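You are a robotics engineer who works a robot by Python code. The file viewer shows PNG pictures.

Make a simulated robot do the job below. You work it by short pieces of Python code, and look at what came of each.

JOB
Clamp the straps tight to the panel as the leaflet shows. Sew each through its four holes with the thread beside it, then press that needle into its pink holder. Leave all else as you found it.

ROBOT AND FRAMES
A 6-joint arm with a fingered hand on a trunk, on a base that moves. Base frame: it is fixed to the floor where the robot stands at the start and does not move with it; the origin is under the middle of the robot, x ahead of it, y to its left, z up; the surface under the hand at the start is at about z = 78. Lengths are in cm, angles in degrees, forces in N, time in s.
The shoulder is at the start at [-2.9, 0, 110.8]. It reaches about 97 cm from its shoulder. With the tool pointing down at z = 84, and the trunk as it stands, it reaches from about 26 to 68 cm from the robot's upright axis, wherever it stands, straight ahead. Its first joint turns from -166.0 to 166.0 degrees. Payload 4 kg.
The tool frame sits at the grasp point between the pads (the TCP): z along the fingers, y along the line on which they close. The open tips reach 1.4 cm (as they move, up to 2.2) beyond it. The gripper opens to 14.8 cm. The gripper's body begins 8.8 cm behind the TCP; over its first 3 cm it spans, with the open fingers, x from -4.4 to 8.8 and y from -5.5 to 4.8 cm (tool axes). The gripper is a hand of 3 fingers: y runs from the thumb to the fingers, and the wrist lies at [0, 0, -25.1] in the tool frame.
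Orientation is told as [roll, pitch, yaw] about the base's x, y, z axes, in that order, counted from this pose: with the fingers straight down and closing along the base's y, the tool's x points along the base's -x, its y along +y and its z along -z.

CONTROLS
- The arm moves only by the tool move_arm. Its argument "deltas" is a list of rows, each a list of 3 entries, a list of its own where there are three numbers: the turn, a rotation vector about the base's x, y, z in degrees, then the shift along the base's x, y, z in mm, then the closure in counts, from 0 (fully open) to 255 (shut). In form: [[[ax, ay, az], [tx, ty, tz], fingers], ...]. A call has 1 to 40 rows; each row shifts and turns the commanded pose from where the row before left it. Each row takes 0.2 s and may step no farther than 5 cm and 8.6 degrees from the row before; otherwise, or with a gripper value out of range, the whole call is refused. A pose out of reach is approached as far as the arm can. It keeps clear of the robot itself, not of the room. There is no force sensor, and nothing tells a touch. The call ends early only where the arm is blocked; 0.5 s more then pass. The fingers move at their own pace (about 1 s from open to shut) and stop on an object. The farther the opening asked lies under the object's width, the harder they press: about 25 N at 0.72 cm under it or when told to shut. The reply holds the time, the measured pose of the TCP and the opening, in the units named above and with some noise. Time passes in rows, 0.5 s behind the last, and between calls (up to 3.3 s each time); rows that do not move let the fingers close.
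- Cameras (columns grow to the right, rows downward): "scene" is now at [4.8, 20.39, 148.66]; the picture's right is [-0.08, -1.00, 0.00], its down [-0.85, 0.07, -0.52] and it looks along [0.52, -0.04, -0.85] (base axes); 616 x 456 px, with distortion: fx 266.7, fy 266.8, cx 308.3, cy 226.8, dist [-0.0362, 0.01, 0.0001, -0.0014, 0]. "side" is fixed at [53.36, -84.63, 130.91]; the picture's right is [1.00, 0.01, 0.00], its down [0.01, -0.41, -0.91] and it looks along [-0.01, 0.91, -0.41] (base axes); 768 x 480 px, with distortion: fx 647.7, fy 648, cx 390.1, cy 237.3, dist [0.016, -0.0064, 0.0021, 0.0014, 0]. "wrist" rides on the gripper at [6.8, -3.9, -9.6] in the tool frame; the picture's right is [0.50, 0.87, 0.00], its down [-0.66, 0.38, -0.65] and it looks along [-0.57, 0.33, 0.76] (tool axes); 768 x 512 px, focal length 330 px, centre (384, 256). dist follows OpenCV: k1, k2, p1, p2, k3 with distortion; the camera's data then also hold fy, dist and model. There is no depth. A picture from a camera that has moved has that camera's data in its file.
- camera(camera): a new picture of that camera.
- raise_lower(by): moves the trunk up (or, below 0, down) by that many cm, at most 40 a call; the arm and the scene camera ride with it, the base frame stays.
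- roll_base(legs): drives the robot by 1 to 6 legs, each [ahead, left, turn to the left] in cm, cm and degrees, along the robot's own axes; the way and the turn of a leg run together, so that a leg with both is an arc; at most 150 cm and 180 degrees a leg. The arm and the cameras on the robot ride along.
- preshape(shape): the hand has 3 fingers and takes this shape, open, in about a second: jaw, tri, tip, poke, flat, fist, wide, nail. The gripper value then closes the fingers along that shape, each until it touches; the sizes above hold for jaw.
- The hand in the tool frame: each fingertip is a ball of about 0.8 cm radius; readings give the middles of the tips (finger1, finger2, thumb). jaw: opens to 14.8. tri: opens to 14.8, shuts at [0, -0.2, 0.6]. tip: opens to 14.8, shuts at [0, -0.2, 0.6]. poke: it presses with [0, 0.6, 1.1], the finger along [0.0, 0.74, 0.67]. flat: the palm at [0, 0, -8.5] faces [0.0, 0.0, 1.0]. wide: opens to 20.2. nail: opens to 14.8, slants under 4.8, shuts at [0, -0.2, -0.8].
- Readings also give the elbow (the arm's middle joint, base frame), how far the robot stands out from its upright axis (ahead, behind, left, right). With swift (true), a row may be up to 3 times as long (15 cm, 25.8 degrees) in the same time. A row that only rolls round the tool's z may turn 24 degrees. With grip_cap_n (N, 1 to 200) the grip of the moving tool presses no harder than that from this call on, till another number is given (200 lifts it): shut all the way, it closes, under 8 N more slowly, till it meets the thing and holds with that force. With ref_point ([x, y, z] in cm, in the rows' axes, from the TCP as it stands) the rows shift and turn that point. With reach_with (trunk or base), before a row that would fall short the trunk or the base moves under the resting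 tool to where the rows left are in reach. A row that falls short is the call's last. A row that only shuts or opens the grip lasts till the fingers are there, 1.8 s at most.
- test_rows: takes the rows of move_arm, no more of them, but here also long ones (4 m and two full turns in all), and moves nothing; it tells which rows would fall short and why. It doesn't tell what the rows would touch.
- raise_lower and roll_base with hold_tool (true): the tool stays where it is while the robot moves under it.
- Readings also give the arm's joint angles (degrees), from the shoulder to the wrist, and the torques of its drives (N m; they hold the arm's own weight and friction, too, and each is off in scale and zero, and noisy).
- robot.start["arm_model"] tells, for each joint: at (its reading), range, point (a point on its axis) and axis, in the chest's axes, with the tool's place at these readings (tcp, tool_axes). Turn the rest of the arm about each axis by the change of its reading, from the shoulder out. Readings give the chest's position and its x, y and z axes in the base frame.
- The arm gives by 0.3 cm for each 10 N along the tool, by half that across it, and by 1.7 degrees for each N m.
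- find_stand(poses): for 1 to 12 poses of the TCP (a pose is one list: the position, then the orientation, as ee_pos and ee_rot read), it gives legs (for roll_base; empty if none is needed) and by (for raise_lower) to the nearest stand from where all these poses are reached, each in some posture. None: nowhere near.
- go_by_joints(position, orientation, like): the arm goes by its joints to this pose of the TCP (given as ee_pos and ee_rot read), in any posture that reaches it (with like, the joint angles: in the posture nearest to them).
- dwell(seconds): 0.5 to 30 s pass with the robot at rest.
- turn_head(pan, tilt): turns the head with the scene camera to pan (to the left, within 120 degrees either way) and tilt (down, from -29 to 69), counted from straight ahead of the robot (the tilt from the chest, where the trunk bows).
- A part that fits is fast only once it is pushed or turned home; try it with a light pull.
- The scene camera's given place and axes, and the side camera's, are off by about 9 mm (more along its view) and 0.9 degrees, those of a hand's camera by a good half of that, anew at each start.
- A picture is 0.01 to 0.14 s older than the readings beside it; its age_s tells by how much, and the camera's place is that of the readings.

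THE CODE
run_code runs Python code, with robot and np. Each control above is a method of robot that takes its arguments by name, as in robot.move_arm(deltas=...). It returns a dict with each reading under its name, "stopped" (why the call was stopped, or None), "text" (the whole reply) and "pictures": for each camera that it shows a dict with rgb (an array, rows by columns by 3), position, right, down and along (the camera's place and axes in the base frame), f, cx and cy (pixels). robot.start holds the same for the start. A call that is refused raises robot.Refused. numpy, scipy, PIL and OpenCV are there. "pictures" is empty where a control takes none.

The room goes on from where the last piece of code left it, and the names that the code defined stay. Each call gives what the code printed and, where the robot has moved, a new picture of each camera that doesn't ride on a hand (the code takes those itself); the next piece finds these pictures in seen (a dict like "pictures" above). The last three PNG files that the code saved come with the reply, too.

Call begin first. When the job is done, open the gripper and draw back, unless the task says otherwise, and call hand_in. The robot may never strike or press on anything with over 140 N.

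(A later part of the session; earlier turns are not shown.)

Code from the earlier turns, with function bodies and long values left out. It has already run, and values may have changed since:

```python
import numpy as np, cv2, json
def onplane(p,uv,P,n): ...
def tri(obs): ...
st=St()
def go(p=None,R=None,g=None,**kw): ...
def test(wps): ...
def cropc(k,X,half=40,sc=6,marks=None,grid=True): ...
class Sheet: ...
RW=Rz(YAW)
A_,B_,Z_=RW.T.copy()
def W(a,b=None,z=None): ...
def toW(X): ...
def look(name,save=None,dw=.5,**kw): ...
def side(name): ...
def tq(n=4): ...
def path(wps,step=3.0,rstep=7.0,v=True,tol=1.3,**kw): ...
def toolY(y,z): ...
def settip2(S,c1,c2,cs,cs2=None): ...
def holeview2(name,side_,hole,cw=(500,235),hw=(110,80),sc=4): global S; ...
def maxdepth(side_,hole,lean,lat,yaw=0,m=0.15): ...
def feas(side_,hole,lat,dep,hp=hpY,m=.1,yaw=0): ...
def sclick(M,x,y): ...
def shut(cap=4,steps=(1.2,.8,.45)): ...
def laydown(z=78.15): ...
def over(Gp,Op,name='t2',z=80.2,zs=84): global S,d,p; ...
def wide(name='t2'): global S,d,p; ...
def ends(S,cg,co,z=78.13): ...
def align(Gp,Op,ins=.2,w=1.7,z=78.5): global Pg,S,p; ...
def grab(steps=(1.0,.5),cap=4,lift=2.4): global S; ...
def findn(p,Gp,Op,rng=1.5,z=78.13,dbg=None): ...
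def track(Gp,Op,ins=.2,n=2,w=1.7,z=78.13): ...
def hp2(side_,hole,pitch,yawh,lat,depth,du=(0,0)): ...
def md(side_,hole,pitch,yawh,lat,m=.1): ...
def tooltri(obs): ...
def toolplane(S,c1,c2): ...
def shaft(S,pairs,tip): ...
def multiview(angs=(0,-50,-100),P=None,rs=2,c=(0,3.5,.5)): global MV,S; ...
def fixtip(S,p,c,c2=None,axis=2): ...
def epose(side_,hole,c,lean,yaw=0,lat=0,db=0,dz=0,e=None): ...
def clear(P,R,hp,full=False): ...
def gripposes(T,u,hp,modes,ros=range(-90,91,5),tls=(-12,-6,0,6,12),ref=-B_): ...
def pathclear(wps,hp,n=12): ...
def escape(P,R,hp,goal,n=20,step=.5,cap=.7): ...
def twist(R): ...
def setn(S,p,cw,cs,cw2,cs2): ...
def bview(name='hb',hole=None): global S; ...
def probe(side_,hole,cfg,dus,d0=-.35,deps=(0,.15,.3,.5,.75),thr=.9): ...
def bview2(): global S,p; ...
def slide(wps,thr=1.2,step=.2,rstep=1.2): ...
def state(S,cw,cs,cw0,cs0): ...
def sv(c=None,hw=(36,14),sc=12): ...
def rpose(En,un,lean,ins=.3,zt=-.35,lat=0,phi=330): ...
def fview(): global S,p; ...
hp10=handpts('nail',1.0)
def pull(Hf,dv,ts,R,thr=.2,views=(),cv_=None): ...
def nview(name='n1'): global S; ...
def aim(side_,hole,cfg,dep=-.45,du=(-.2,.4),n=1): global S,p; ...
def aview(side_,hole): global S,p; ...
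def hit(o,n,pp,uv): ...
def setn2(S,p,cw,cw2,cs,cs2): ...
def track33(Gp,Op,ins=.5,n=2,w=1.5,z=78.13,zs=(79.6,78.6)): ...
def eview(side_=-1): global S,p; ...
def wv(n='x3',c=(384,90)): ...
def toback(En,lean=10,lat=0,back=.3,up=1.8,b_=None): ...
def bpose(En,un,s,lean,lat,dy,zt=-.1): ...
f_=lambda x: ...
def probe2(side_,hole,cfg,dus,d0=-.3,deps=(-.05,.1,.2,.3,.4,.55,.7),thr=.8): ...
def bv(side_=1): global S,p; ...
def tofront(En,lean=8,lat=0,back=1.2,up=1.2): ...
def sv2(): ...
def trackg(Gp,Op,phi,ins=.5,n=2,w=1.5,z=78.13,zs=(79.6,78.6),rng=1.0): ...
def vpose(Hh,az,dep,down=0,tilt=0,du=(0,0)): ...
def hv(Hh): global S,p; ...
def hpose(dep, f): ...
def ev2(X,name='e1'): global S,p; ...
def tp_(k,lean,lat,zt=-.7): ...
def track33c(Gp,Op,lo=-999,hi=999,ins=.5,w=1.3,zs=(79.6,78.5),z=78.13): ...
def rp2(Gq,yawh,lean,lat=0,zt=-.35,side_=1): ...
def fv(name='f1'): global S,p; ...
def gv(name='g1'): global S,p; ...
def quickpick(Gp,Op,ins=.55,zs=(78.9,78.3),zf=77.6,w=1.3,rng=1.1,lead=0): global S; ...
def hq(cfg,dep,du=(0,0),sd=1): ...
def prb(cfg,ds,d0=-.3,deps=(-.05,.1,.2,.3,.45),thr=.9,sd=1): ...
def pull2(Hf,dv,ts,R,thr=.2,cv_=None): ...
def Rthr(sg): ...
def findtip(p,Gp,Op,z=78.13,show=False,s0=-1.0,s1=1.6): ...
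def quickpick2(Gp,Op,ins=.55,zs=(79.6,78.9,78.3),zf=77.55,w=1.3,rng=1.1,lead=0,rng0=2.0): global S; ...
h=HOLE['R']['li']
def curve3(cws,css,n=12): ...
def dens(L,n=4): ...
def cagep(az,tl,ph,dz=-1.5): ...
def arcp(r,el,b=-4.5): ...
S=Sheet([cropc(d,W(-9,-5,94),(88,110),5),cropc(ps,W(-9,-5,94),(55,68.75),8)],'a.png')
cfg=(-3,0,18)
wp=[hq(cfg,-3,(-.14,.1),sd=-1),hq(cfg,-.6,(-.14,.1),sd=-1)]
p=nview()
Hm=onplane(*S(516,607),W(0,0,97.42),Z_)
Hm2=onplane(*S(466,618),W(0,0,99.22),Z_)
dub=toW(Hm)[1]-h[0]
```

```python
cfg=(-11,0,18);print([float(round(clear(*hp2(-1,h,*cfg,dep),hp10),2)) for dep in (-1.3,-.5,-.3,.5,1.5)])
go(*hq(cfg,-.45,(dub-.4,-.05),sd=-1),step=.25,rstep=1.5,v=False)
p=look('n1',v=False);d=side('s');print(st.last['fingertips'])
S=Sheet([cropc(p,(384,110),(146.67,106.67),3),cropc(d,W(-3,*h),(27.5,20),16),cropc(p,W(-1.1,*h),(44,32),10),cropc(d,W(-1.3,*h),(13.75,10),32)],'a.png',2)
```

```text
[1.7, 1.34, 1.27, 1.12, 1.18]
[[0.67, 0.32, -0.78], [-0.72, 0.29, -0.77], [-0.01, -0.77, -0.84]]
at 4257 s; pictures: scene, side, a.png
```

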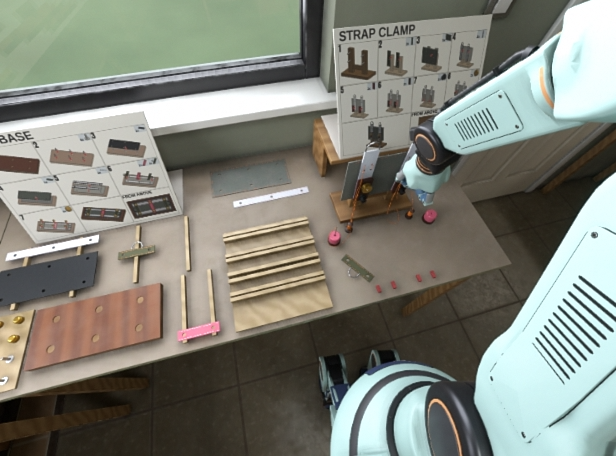

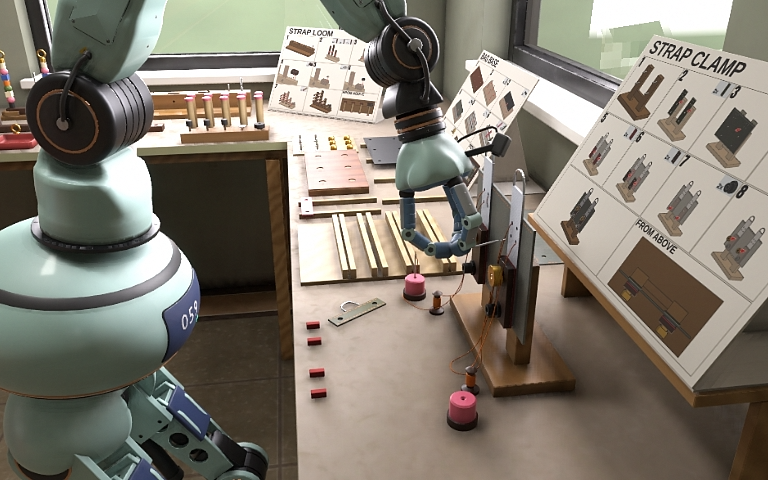

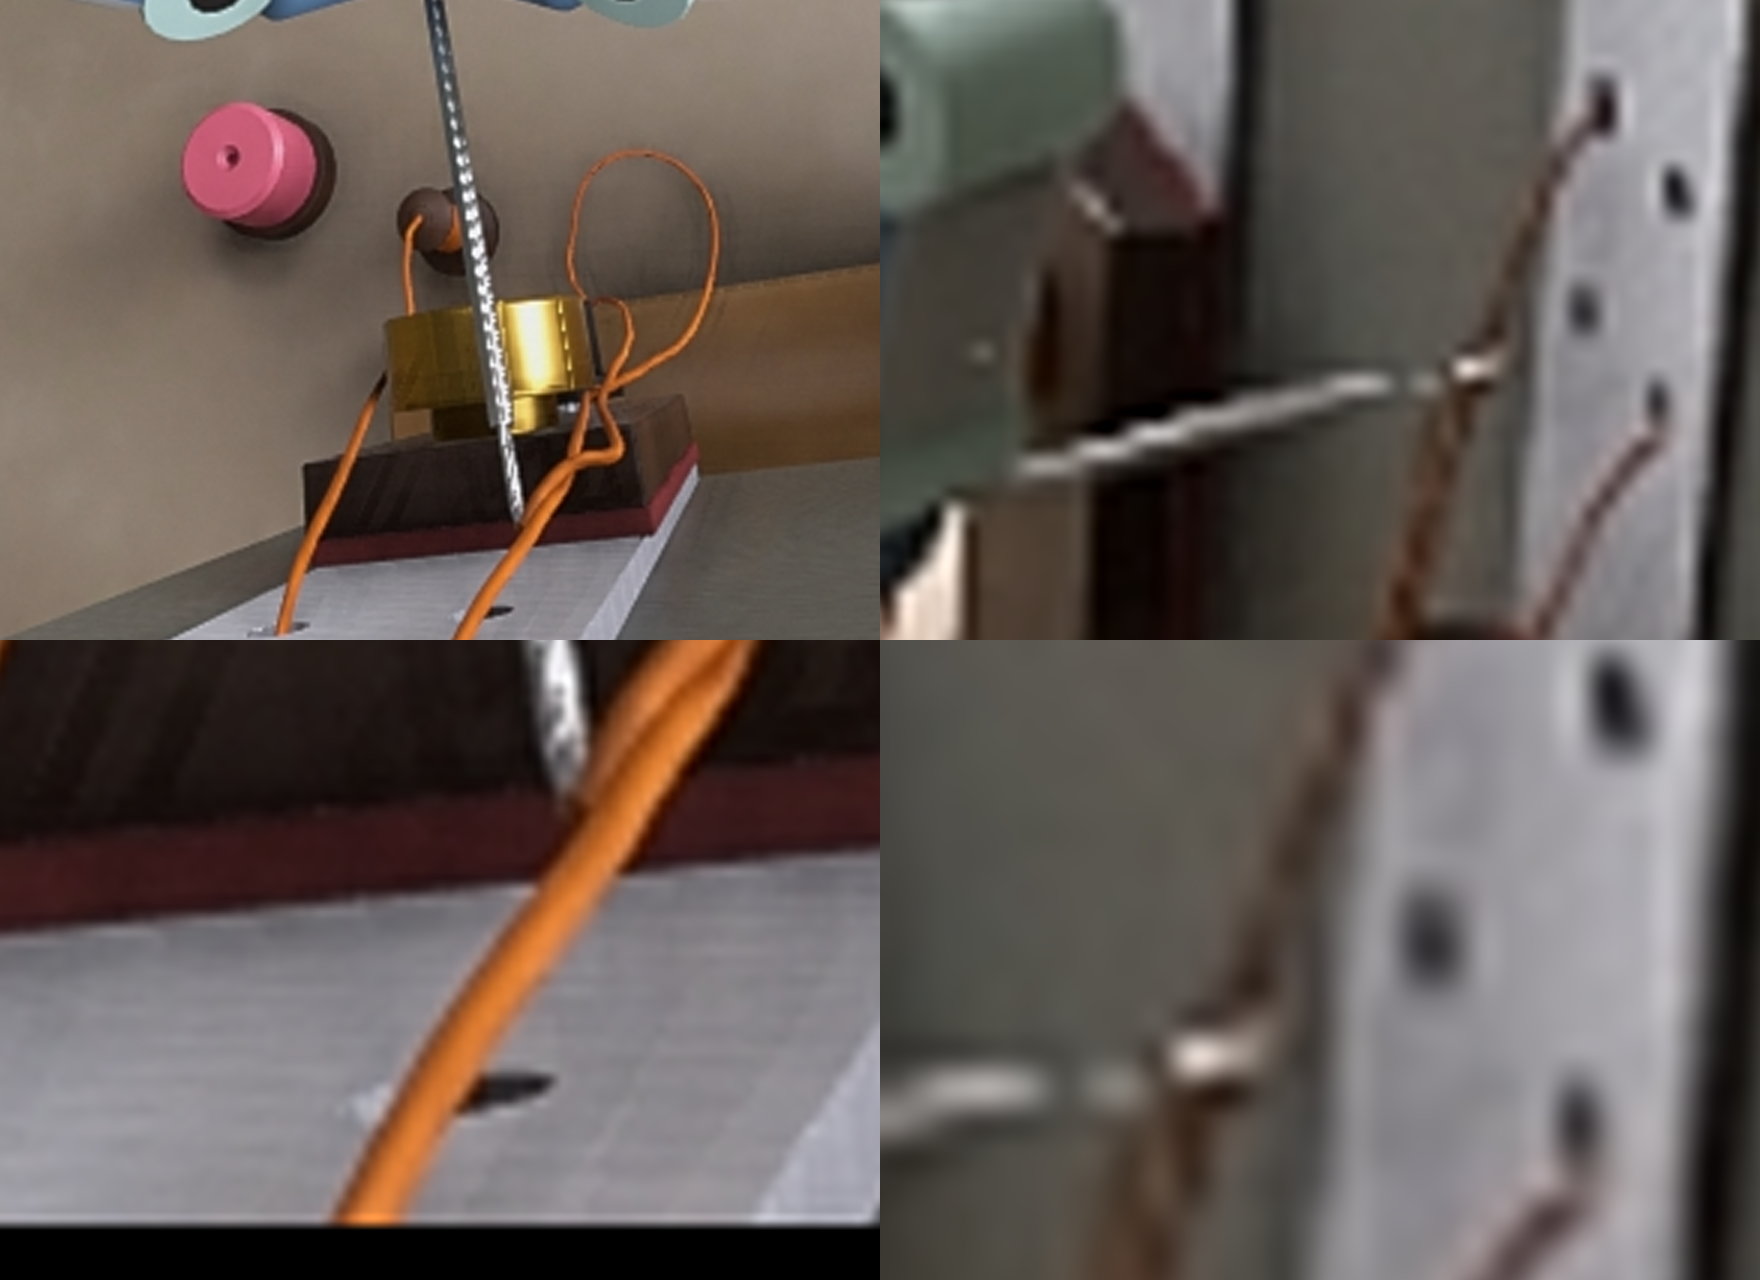

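```python
setn2(S,p,(522,527),(436,5),(1500,362),(1020,470))
L_,e1=tri([S(578,818),S(1275,1045)]);H_,e2=tri([S(450,1095),S(1431,940)]);print(toW(L_),e1,toW(H_),e2)
st.ng=st.ng+(p['TR'].T@(L_-p['TP'])-st.nt);st.nt=p['TR'].T@(L_-p['TP'])
off=p['TP']-p['cp'];dH=toW(H_)-[-.82,*h];print(dH,off@RW)
cfg=(-10,0,18)
off=off-A_*dH[0];du=(dH[1]-.03,dH[2]+.46*np.sin(np.radians(10))+.02)
go(*hq(cfg,-.6,du,sd=-1),step=.2,rstep=1.5,v=False);go(*hq(cfg,-.25,du,sd=-1),step=.2,rstep=1.5,v=False)
def hview(sd=-1):
    global S,p
    p=look('n1',v=False);d=side('s');T=p['TP']+p['TR']@st.nt;print('lead',toW(T),(p['TP']-p['cp'])@RW)
    S=Sheet([cropc(p,W(-1.1 if sd<0 else .4,*h),(44,32),10,marks=[T]),cropc(d,W(-1.3 if sd<0 else .6,*h),(18.34,13.34),24,marks=[T])],'a.png',2)
hview()
```

```text
lead [ 5.4  -4.14  0.36] [-1.32 -4.79 96.89] held [-0.2   0.27 -0.2 ] pitch up -4.5 dir -38.2
[-1.32 -4.81 96.88] [array([-0.1,  0.8]), array([ 0.1, -0. ])] [-0.83 -5.09 97.42] [array([-0. ,  0.2]), array([ 0., -0.])]
[-0.01 -0.01  0.  ] [ 0.06  0.07 -0.04]
lead [-1.08 -5.15 97.33] [ 0.05  0.02 -0.1 ]
at 4259 s; pictures: scene, side, a.png
```

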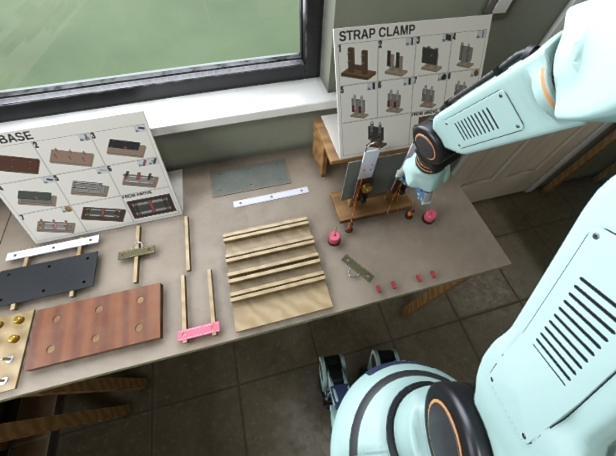

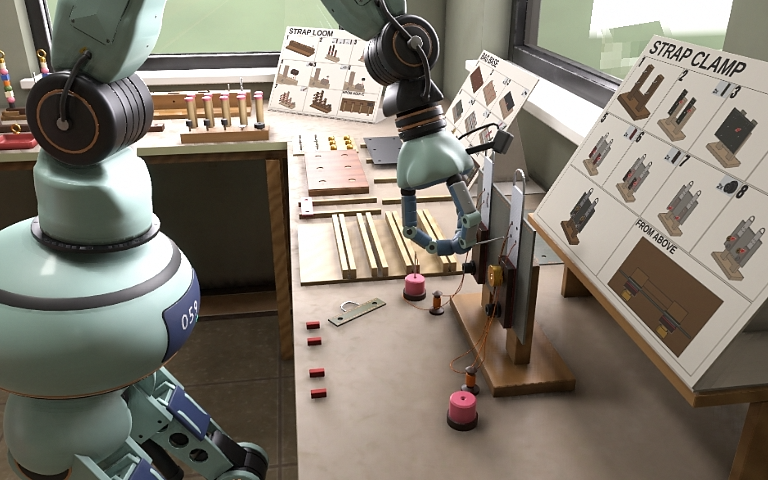

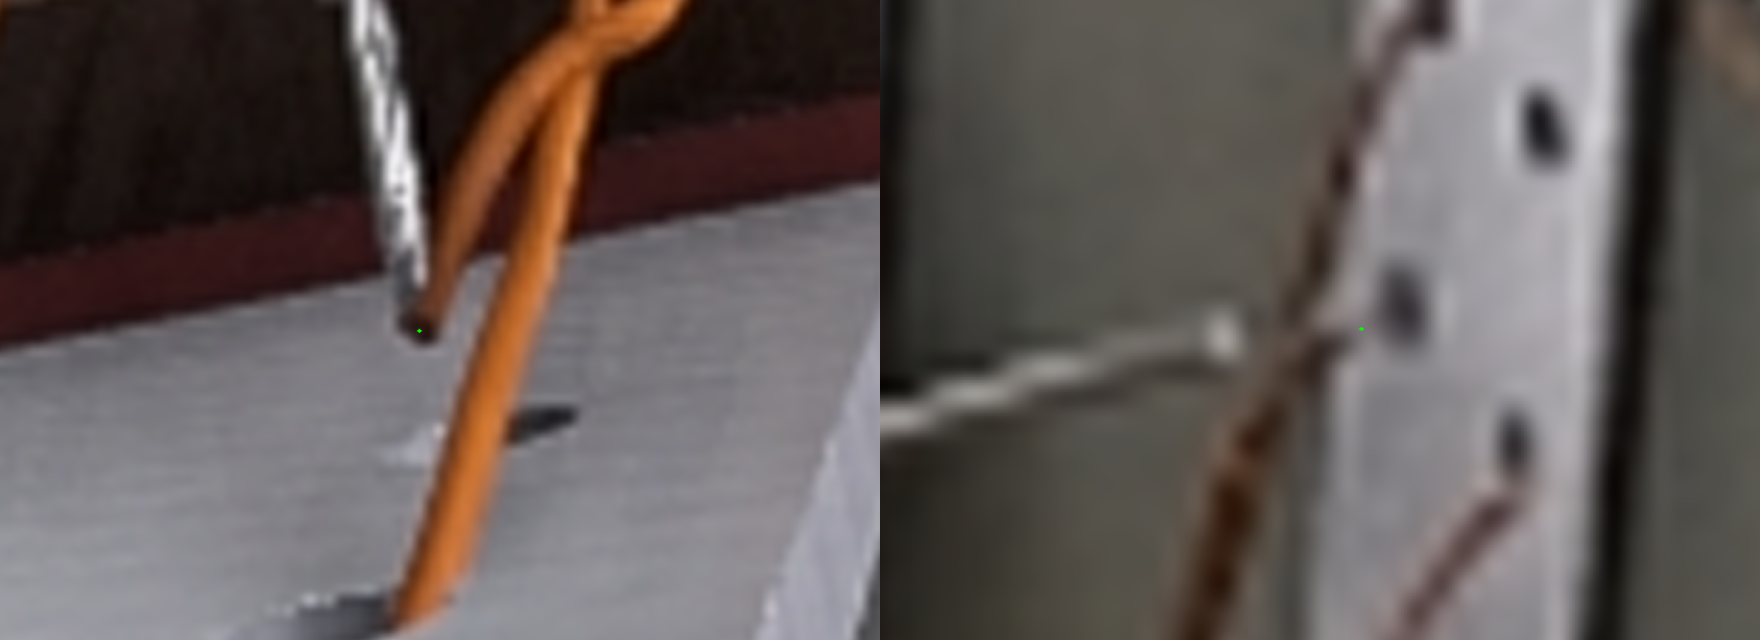

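```python
du=(du[0]+.08,du[1]+.02)
r_=prb(cfg,[du],d0=-.25,deps=(-.1,0,.1,.2,.3,.42),thr=.7,sd=-1)
hview()
```

```text
du [0.04 0.12] depth 0 F [0.4, 0.9] [ 0.2   0.03 -0.1  -1.08  0.02 -0.23 -0.04]
lead [-1.03 -5.06 97.42] [ 0.1   0.03 -0.04]
at 4263 s; pictures: scene, side, a.png
```

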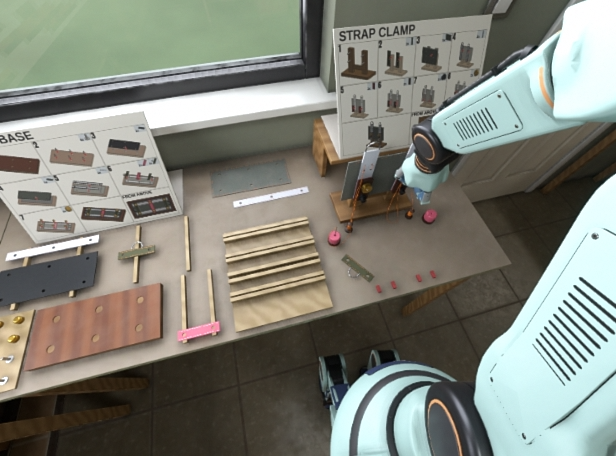

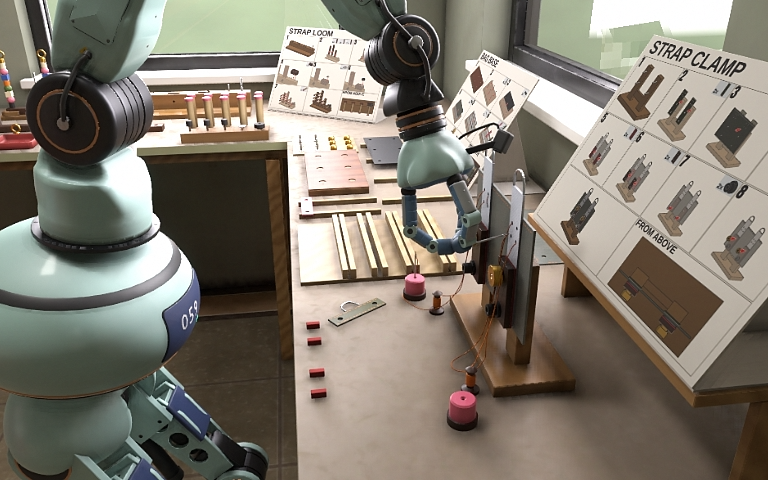

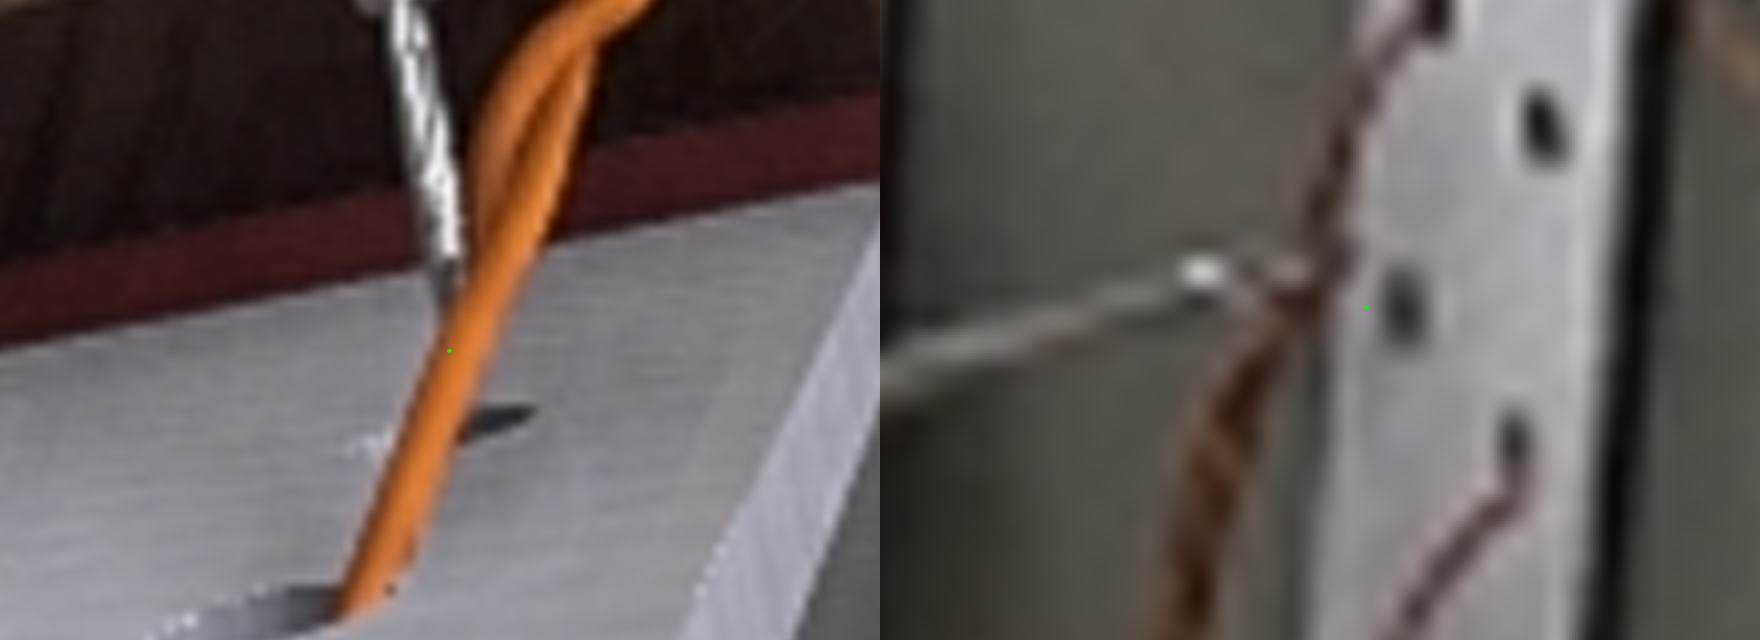

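```python
go(*hq(cfg,-.45,(du[0]-.2,du[1]-.3),sd=-1),step=.25,v=False)
p=look('n1',v=False);d=side('s');print(st.last['fingertips'])
S=Sheet([cropc(p,(384,130),(176,128),2.5),cropc(d,W(-3,*h),(27.5,20),16),cropc(p,W(-1.1,*h),(44,32),10),cropc(d,W(-1.3,*h),(13.75,10),32)],'a.png',2)
```

```text
[[0.67, 0.32, -0.78], [-0.62, 0.4, -0.96], [-0.01, -0.73, -0.76]]
at 4264 s; pictures: scene, side, a.png
```

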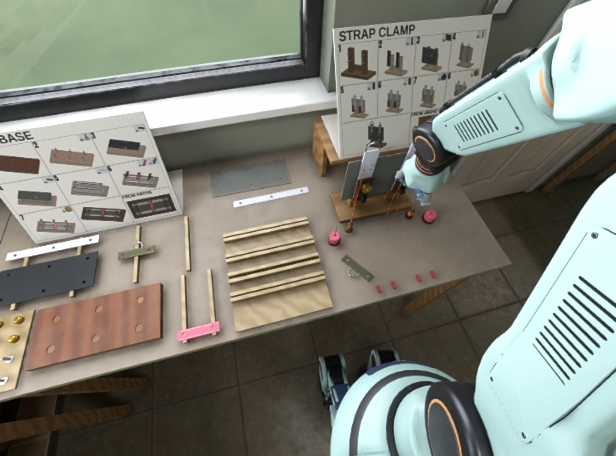

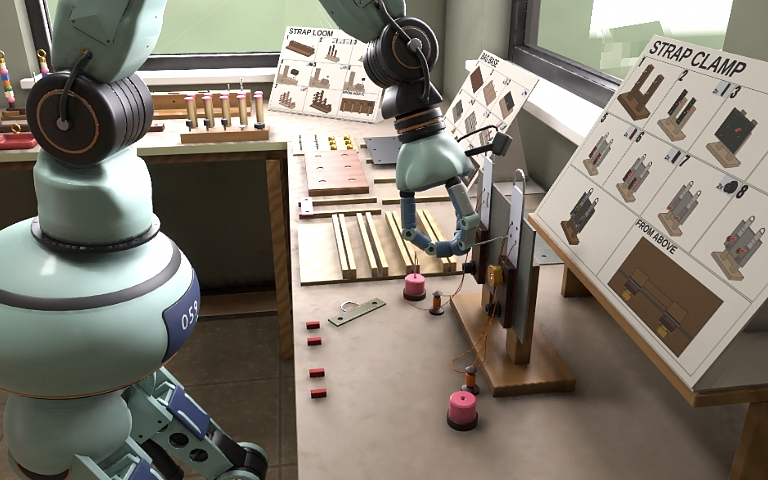

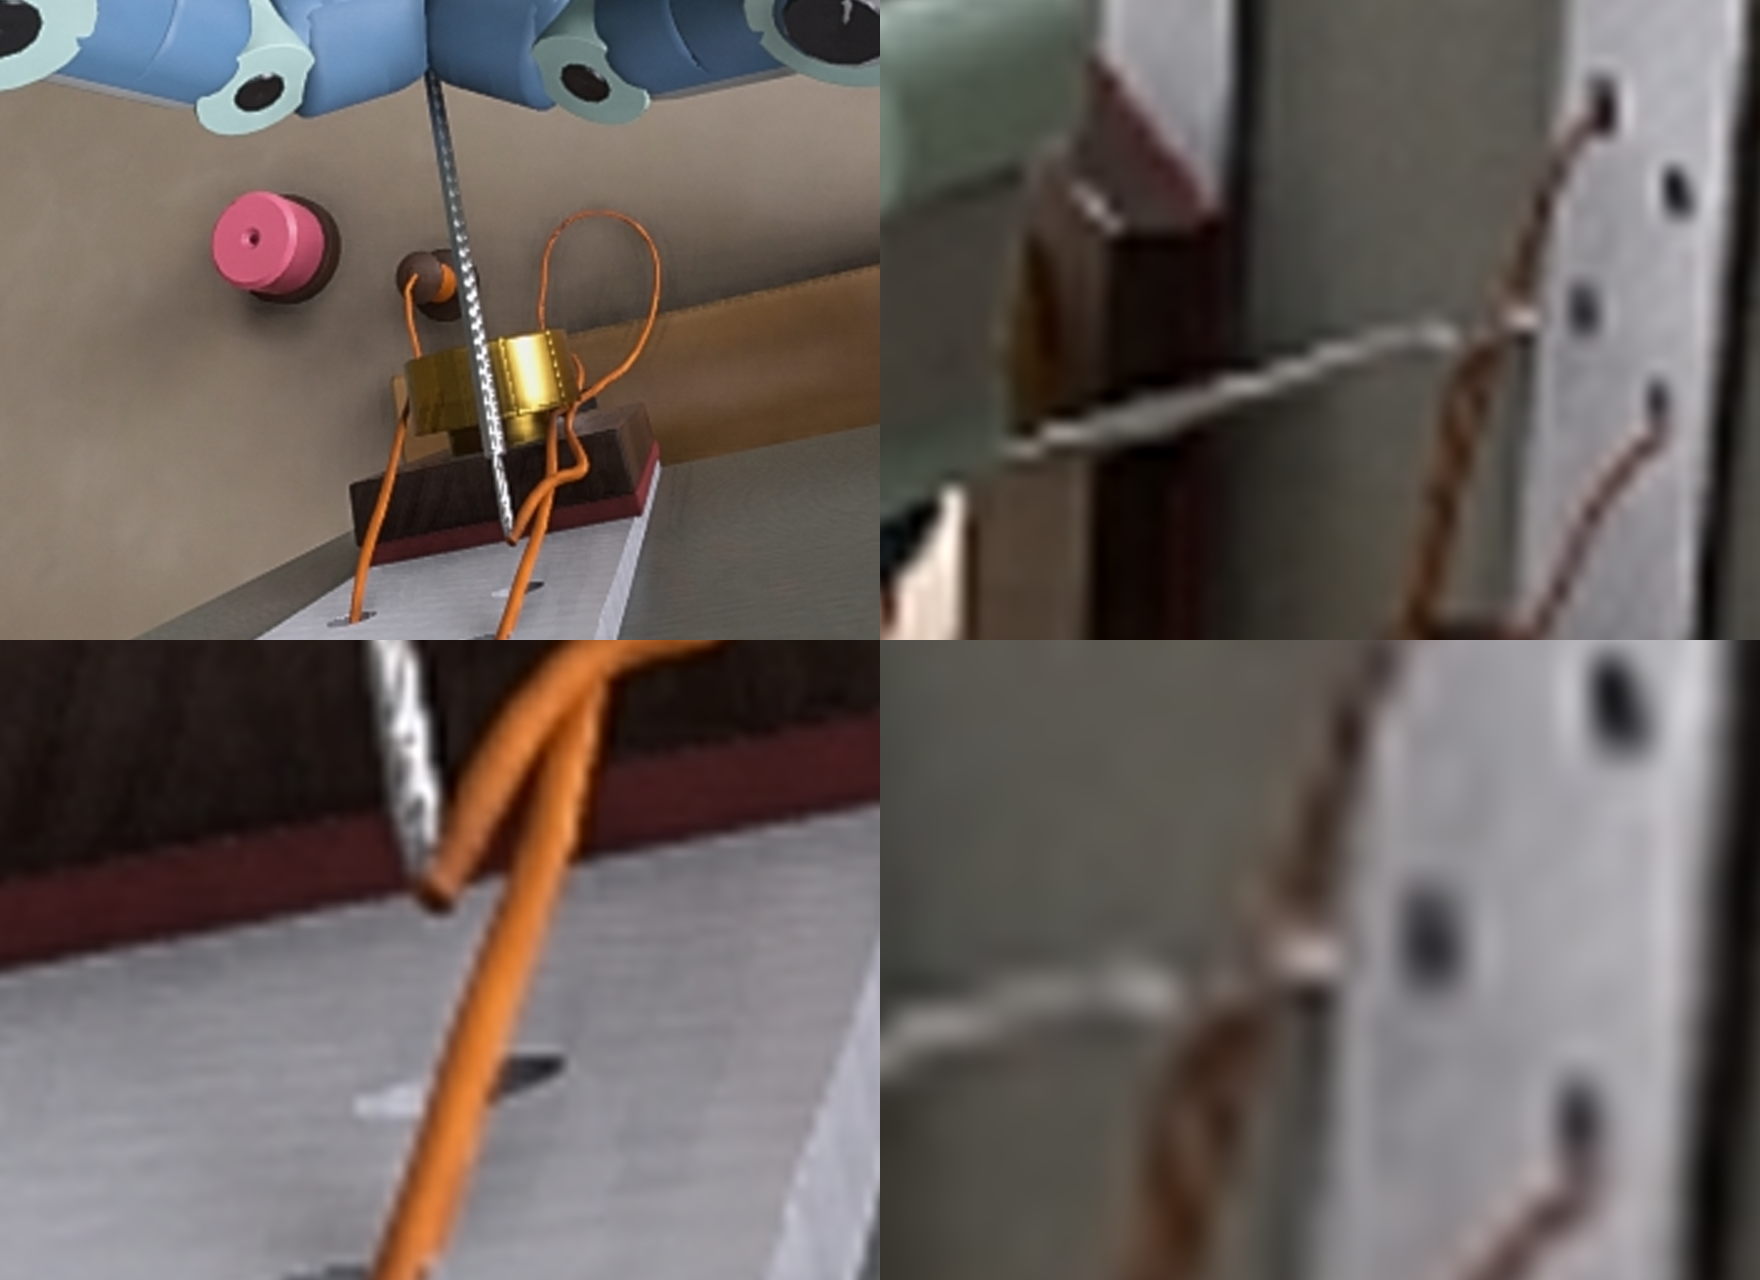

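```python
setn2(S,p,(512,541),(434,90),(1530,318),(1020,450))
L_,e1=tri([S(438,897),S(1335,950)]);H_,e2=tri([S(460,1085),S(1431,940)]);print(toW(L_),e1,toW(H_),e2)
st.ng=st.ng+(p['TR'].T@(L_-p['TP'])-st.nt);st.nt=p['TR'].T@(L_-p['TP'])
off=p['TP']-p['cp'];dH=toW(H_)-[-.82,*h];print(dH,off@RW)
cfg=(-9,0,18);off=off-A_*dH[0];du=(dH[1]-.03,dH[2]+.46*np.sin(np.radians(9))-.05)
def stepin(cfg,du,deps,sd=-1,thr=.7):
    global S,p
    ims=[];t0=None
    for dep in deps:
        go(*hq(cfg,dep,du,sd=sd),step=.15,rstep=1.5,v=False);t=tq(2)
        if t0 is None: t0=t
        f=np.hypot(t[5]-t0[5],(t[4]-t0[4])*.5)/.25
        p=look('n1',v=False,dw=0);d=side('s');T=p['TP']+p['TR']@st.nt;print(dep,'F %.1f'%f,toW(T))
        ims.append((cropc(p,W(-1.0 if sd<0 else .3,*h),(27.5,27.5),8,marks=[T]),cropc(d,W(-1.2 if sd<0 else .5,*h),(11,11),20,marks=[T])))
        if f>thr: break
    ims=ims[-4:];S=Sheet([x[0] for x in ims]+[x[1] for x in ims],'a.png',len(ims))
go(*hq(cfg,-.5,du,sd=-1),step=.2,rstep=1.5,v=False)
stepin(cfg,du,(-.3,-.18,-.08))
```

```text
lead [ 5.42 -4.17  0.02] [-1.22 -5.07 97.38] held [-0.17  0.27 -0.31] pitch up -2.6 dir -38.4
[-1.22 -5.07 97.39] [array([ 0., -0.]), array([-0.,  0.])] [-0.83 -5.1  97.43] [array([-0. ,  0.2]), array([ 0., -0.])]
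[-0.01 -0.02  0.01] [ 0.15  0.09 -0.06]
-0.3 F 0.0 [-1.12 -5.21 97.42]
-0.18 F 0.0 [-1.03 -5.22 97.39]
-0.08 F 0.1 [-0.94 -5.21 97.39]
at 4270 s; pictures: scene, side, a.png
```

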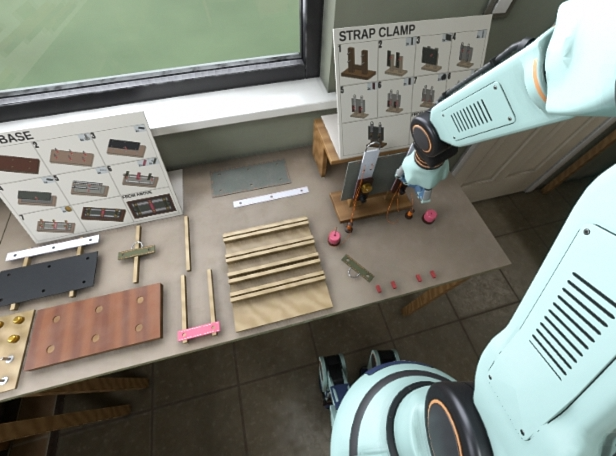

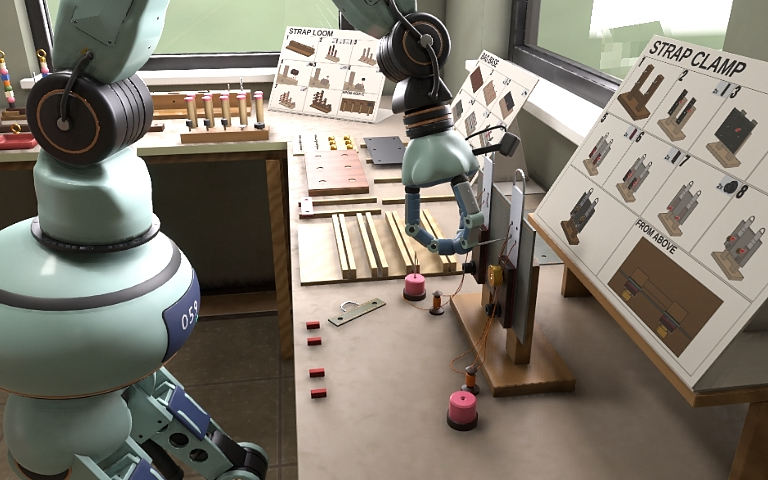

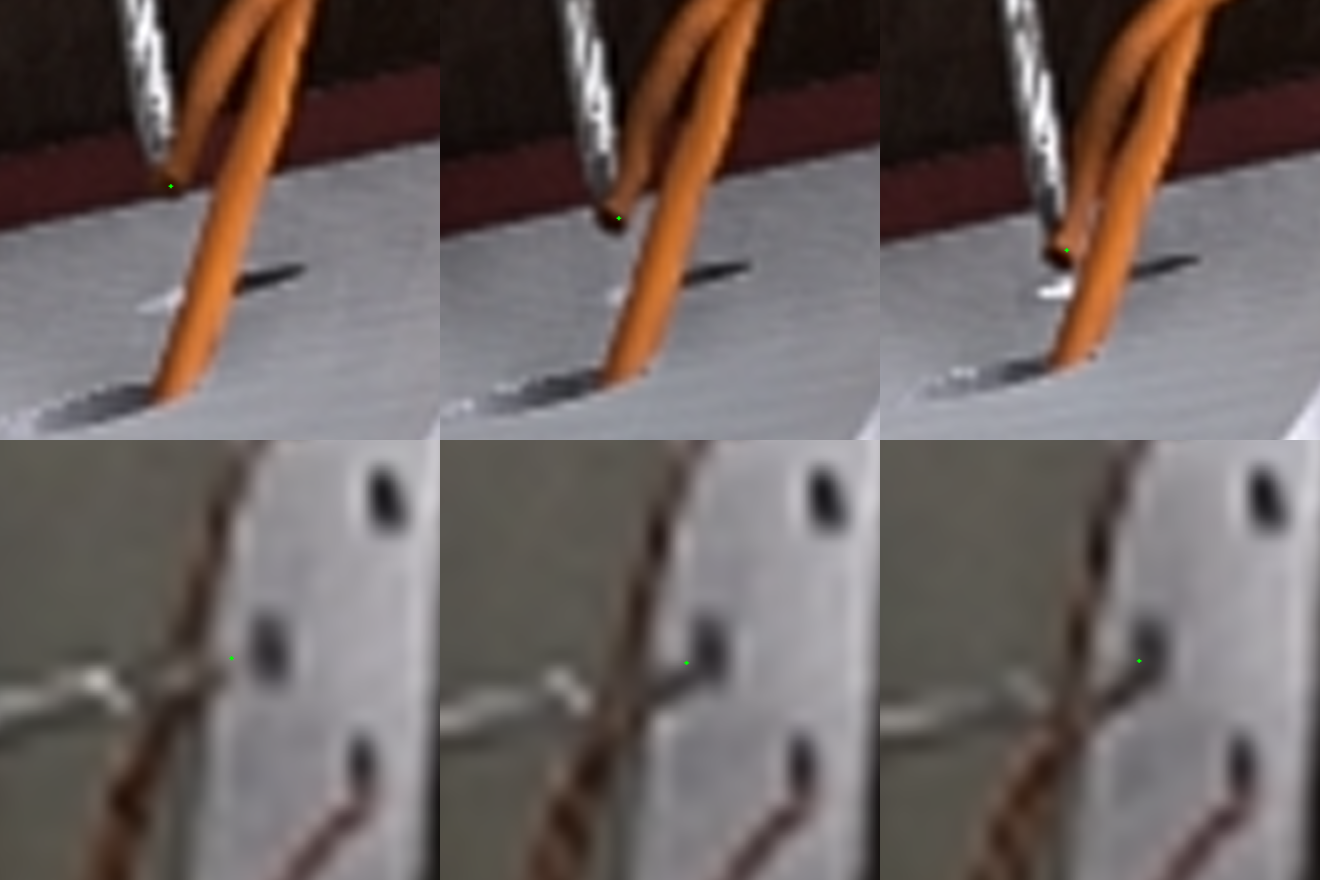

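```python
du=(du[0]+.15,du[1]+.02)
stepin(cfg,du,(-.08,0.02,.12,.22))
```

```text
-0.08 F 0.0 [-0.94 -5.11 97.39]
0.02 F 0.2 [-0.8  -5.03 97.4 ]
0.12 F 0.1 [-0.76 -5.02 97.38]
0.22 F 0.1 [-0.64 -5.1  97.43]
at 4276 s; pictures: scene, side, a.png
```

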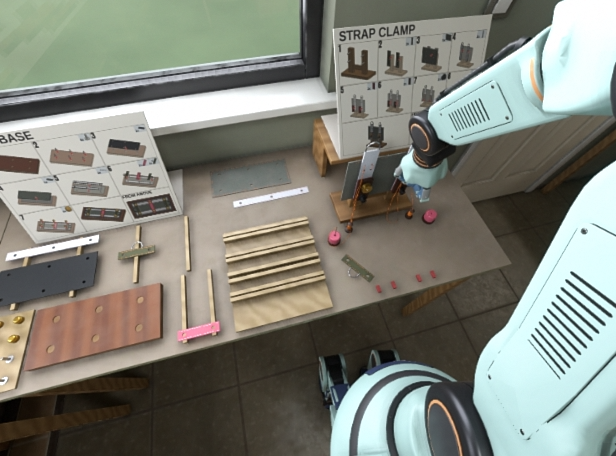

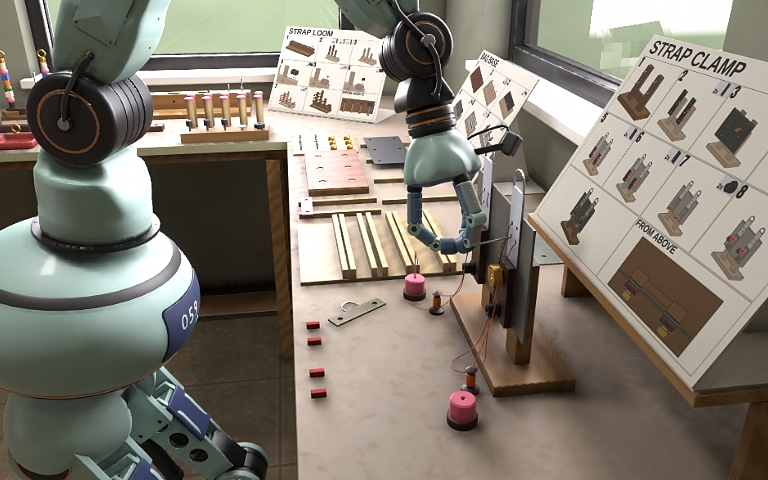

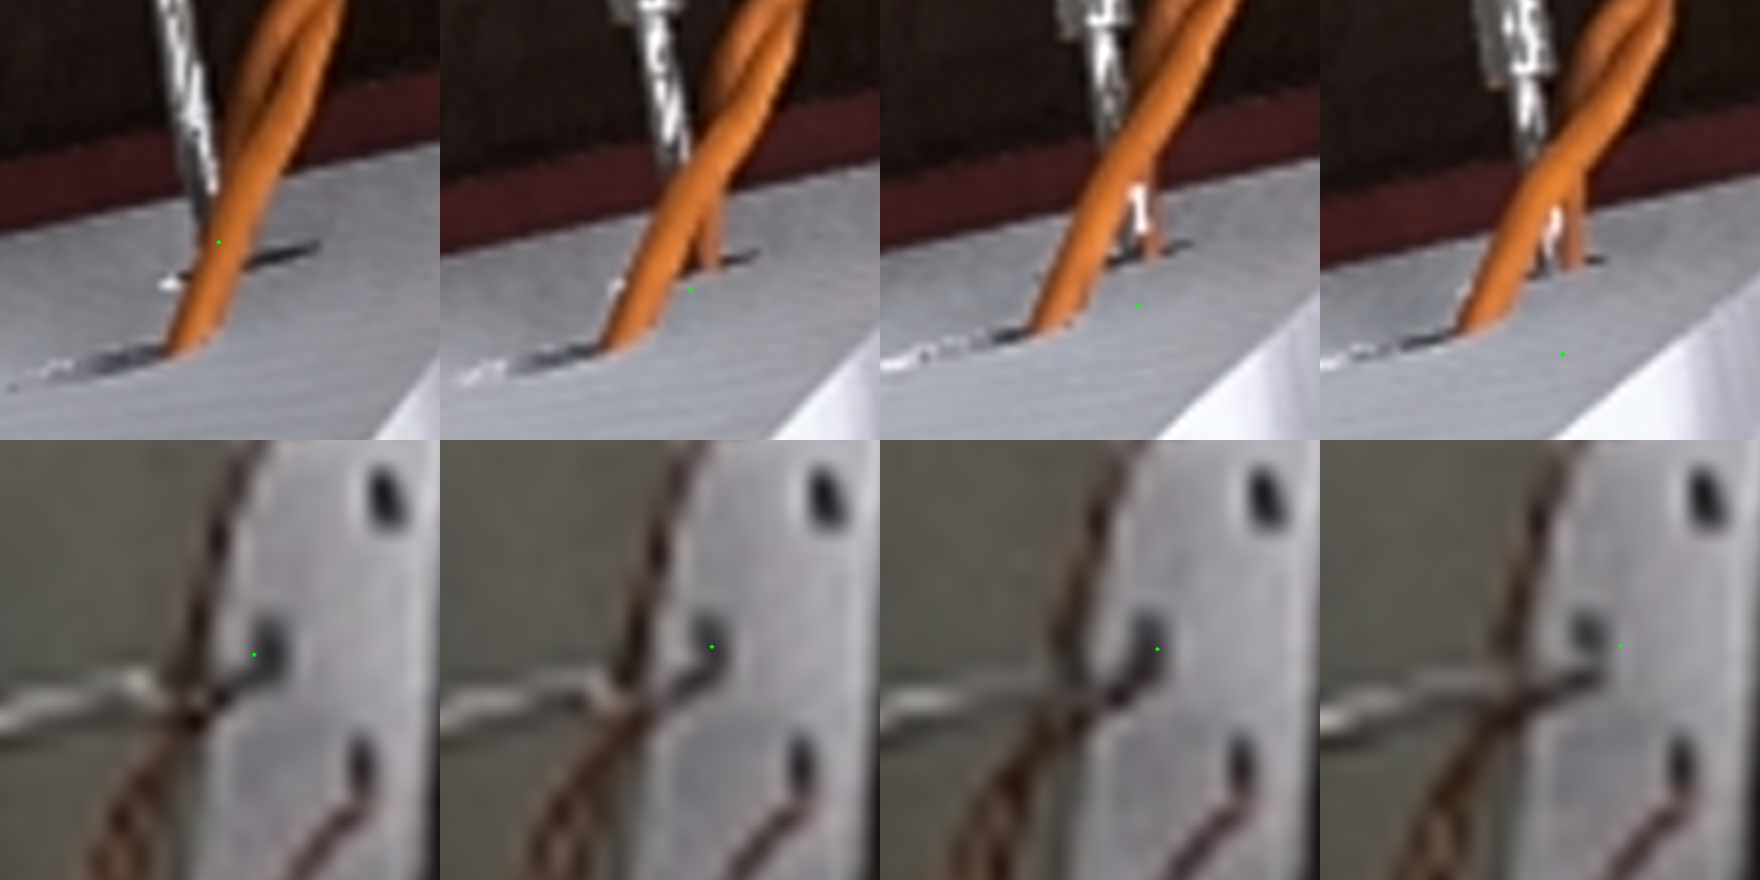

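```python
print(du);d2=(du[0]-.06,du[1]-.04)
ok=slide([hq((-7,0,18),.4,d2,sd=-1),hq((-4,0,18),.7,d2,sd=-1),hq((-3,0,18),1.0,d2,sd=-1),hq((-2,0,18),1.4,d2,sd=-1),hq((-1,0,16),1.9,d2,sd=-1)],thr=1.0,step=.07)
ev2(W(.6,*h))
```

```text
(np.float64(0.10091904880828995), np.float64(0.04924988900604199))
STOP force [0.3, 0.2, -0.1, -0.2, -1.6] [-0.2  -0.59  0.1  -0.76 -0.06 -0.39  0.1 ]
nloc 0 off [ 0.02  0.05 -0.05]
at 4281 s; pictures: scene, side, a.png
```

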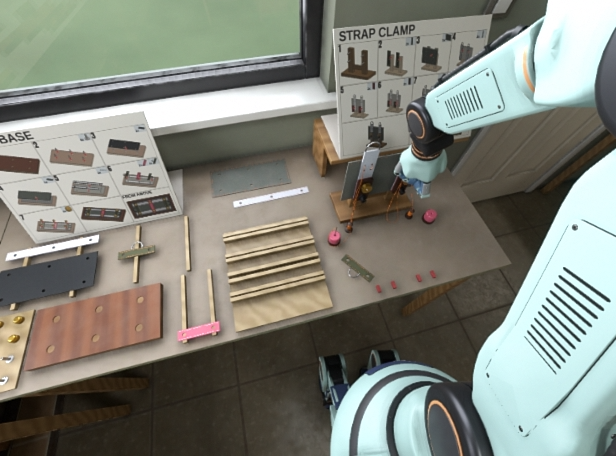

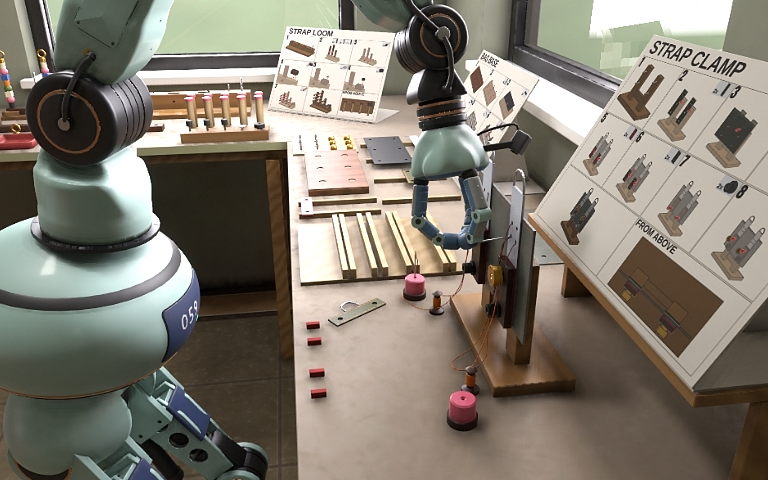

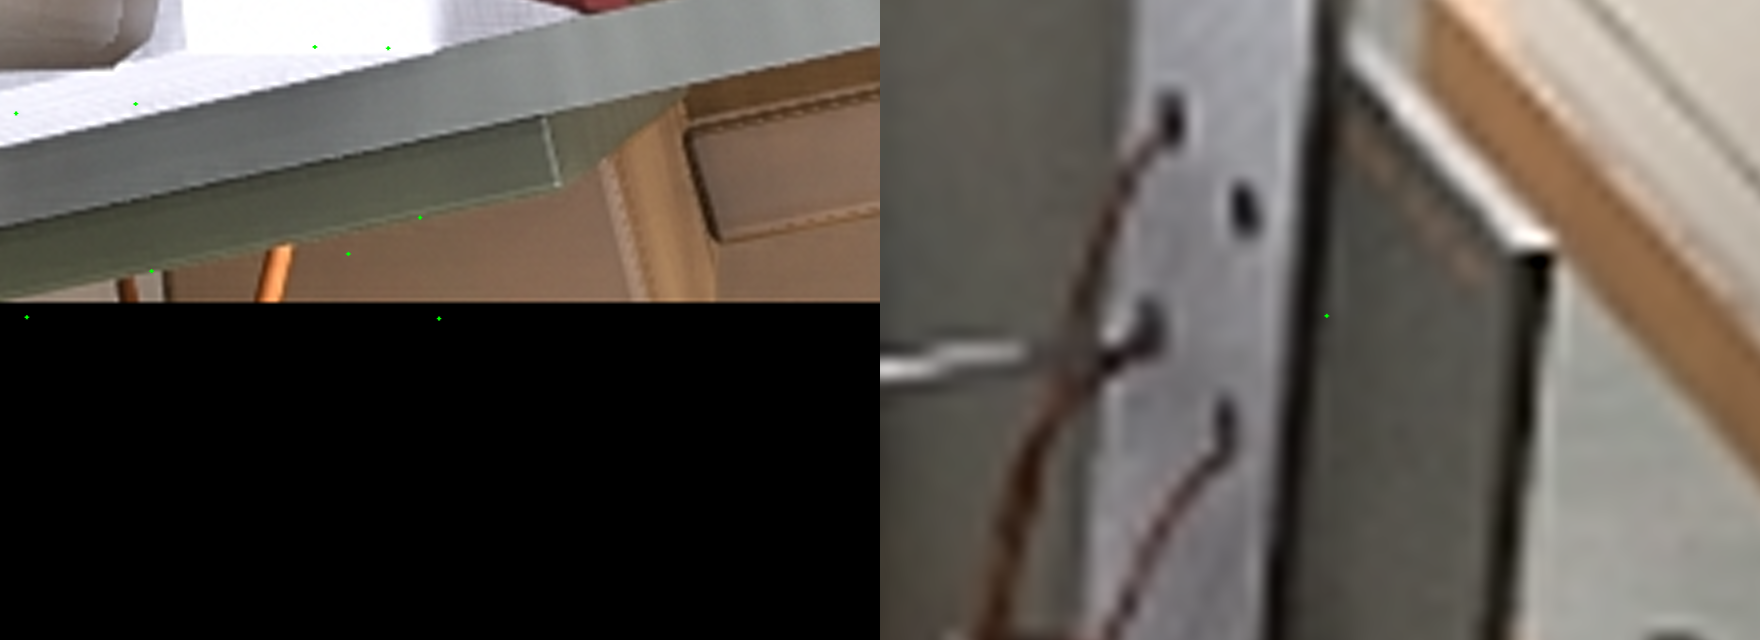

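```python
go(*hq((-4,0,18),.42,d2,sd=-1),step=.15,v=False)
d3=(d2[0]-.09,d2[1]+.08)
r_=prb((-3,0,18),[d3],d0=.42,deps=(.55,.65,.75,.85,1.0),thr=.8,sd=-1)
ev2(W(.1,*h))
```

```text
du [-0.05  0.09] depth 1.0 F [0.0, 0.2, 0.2, 0.1, 0.3] [-0.32  0.34  0.01 -0.45  0.03  0.07 -0.11]
nloc 0 off [ 0.18  0.08 -0.05]
at 4286 s; pictures: scene, side, a.png
```

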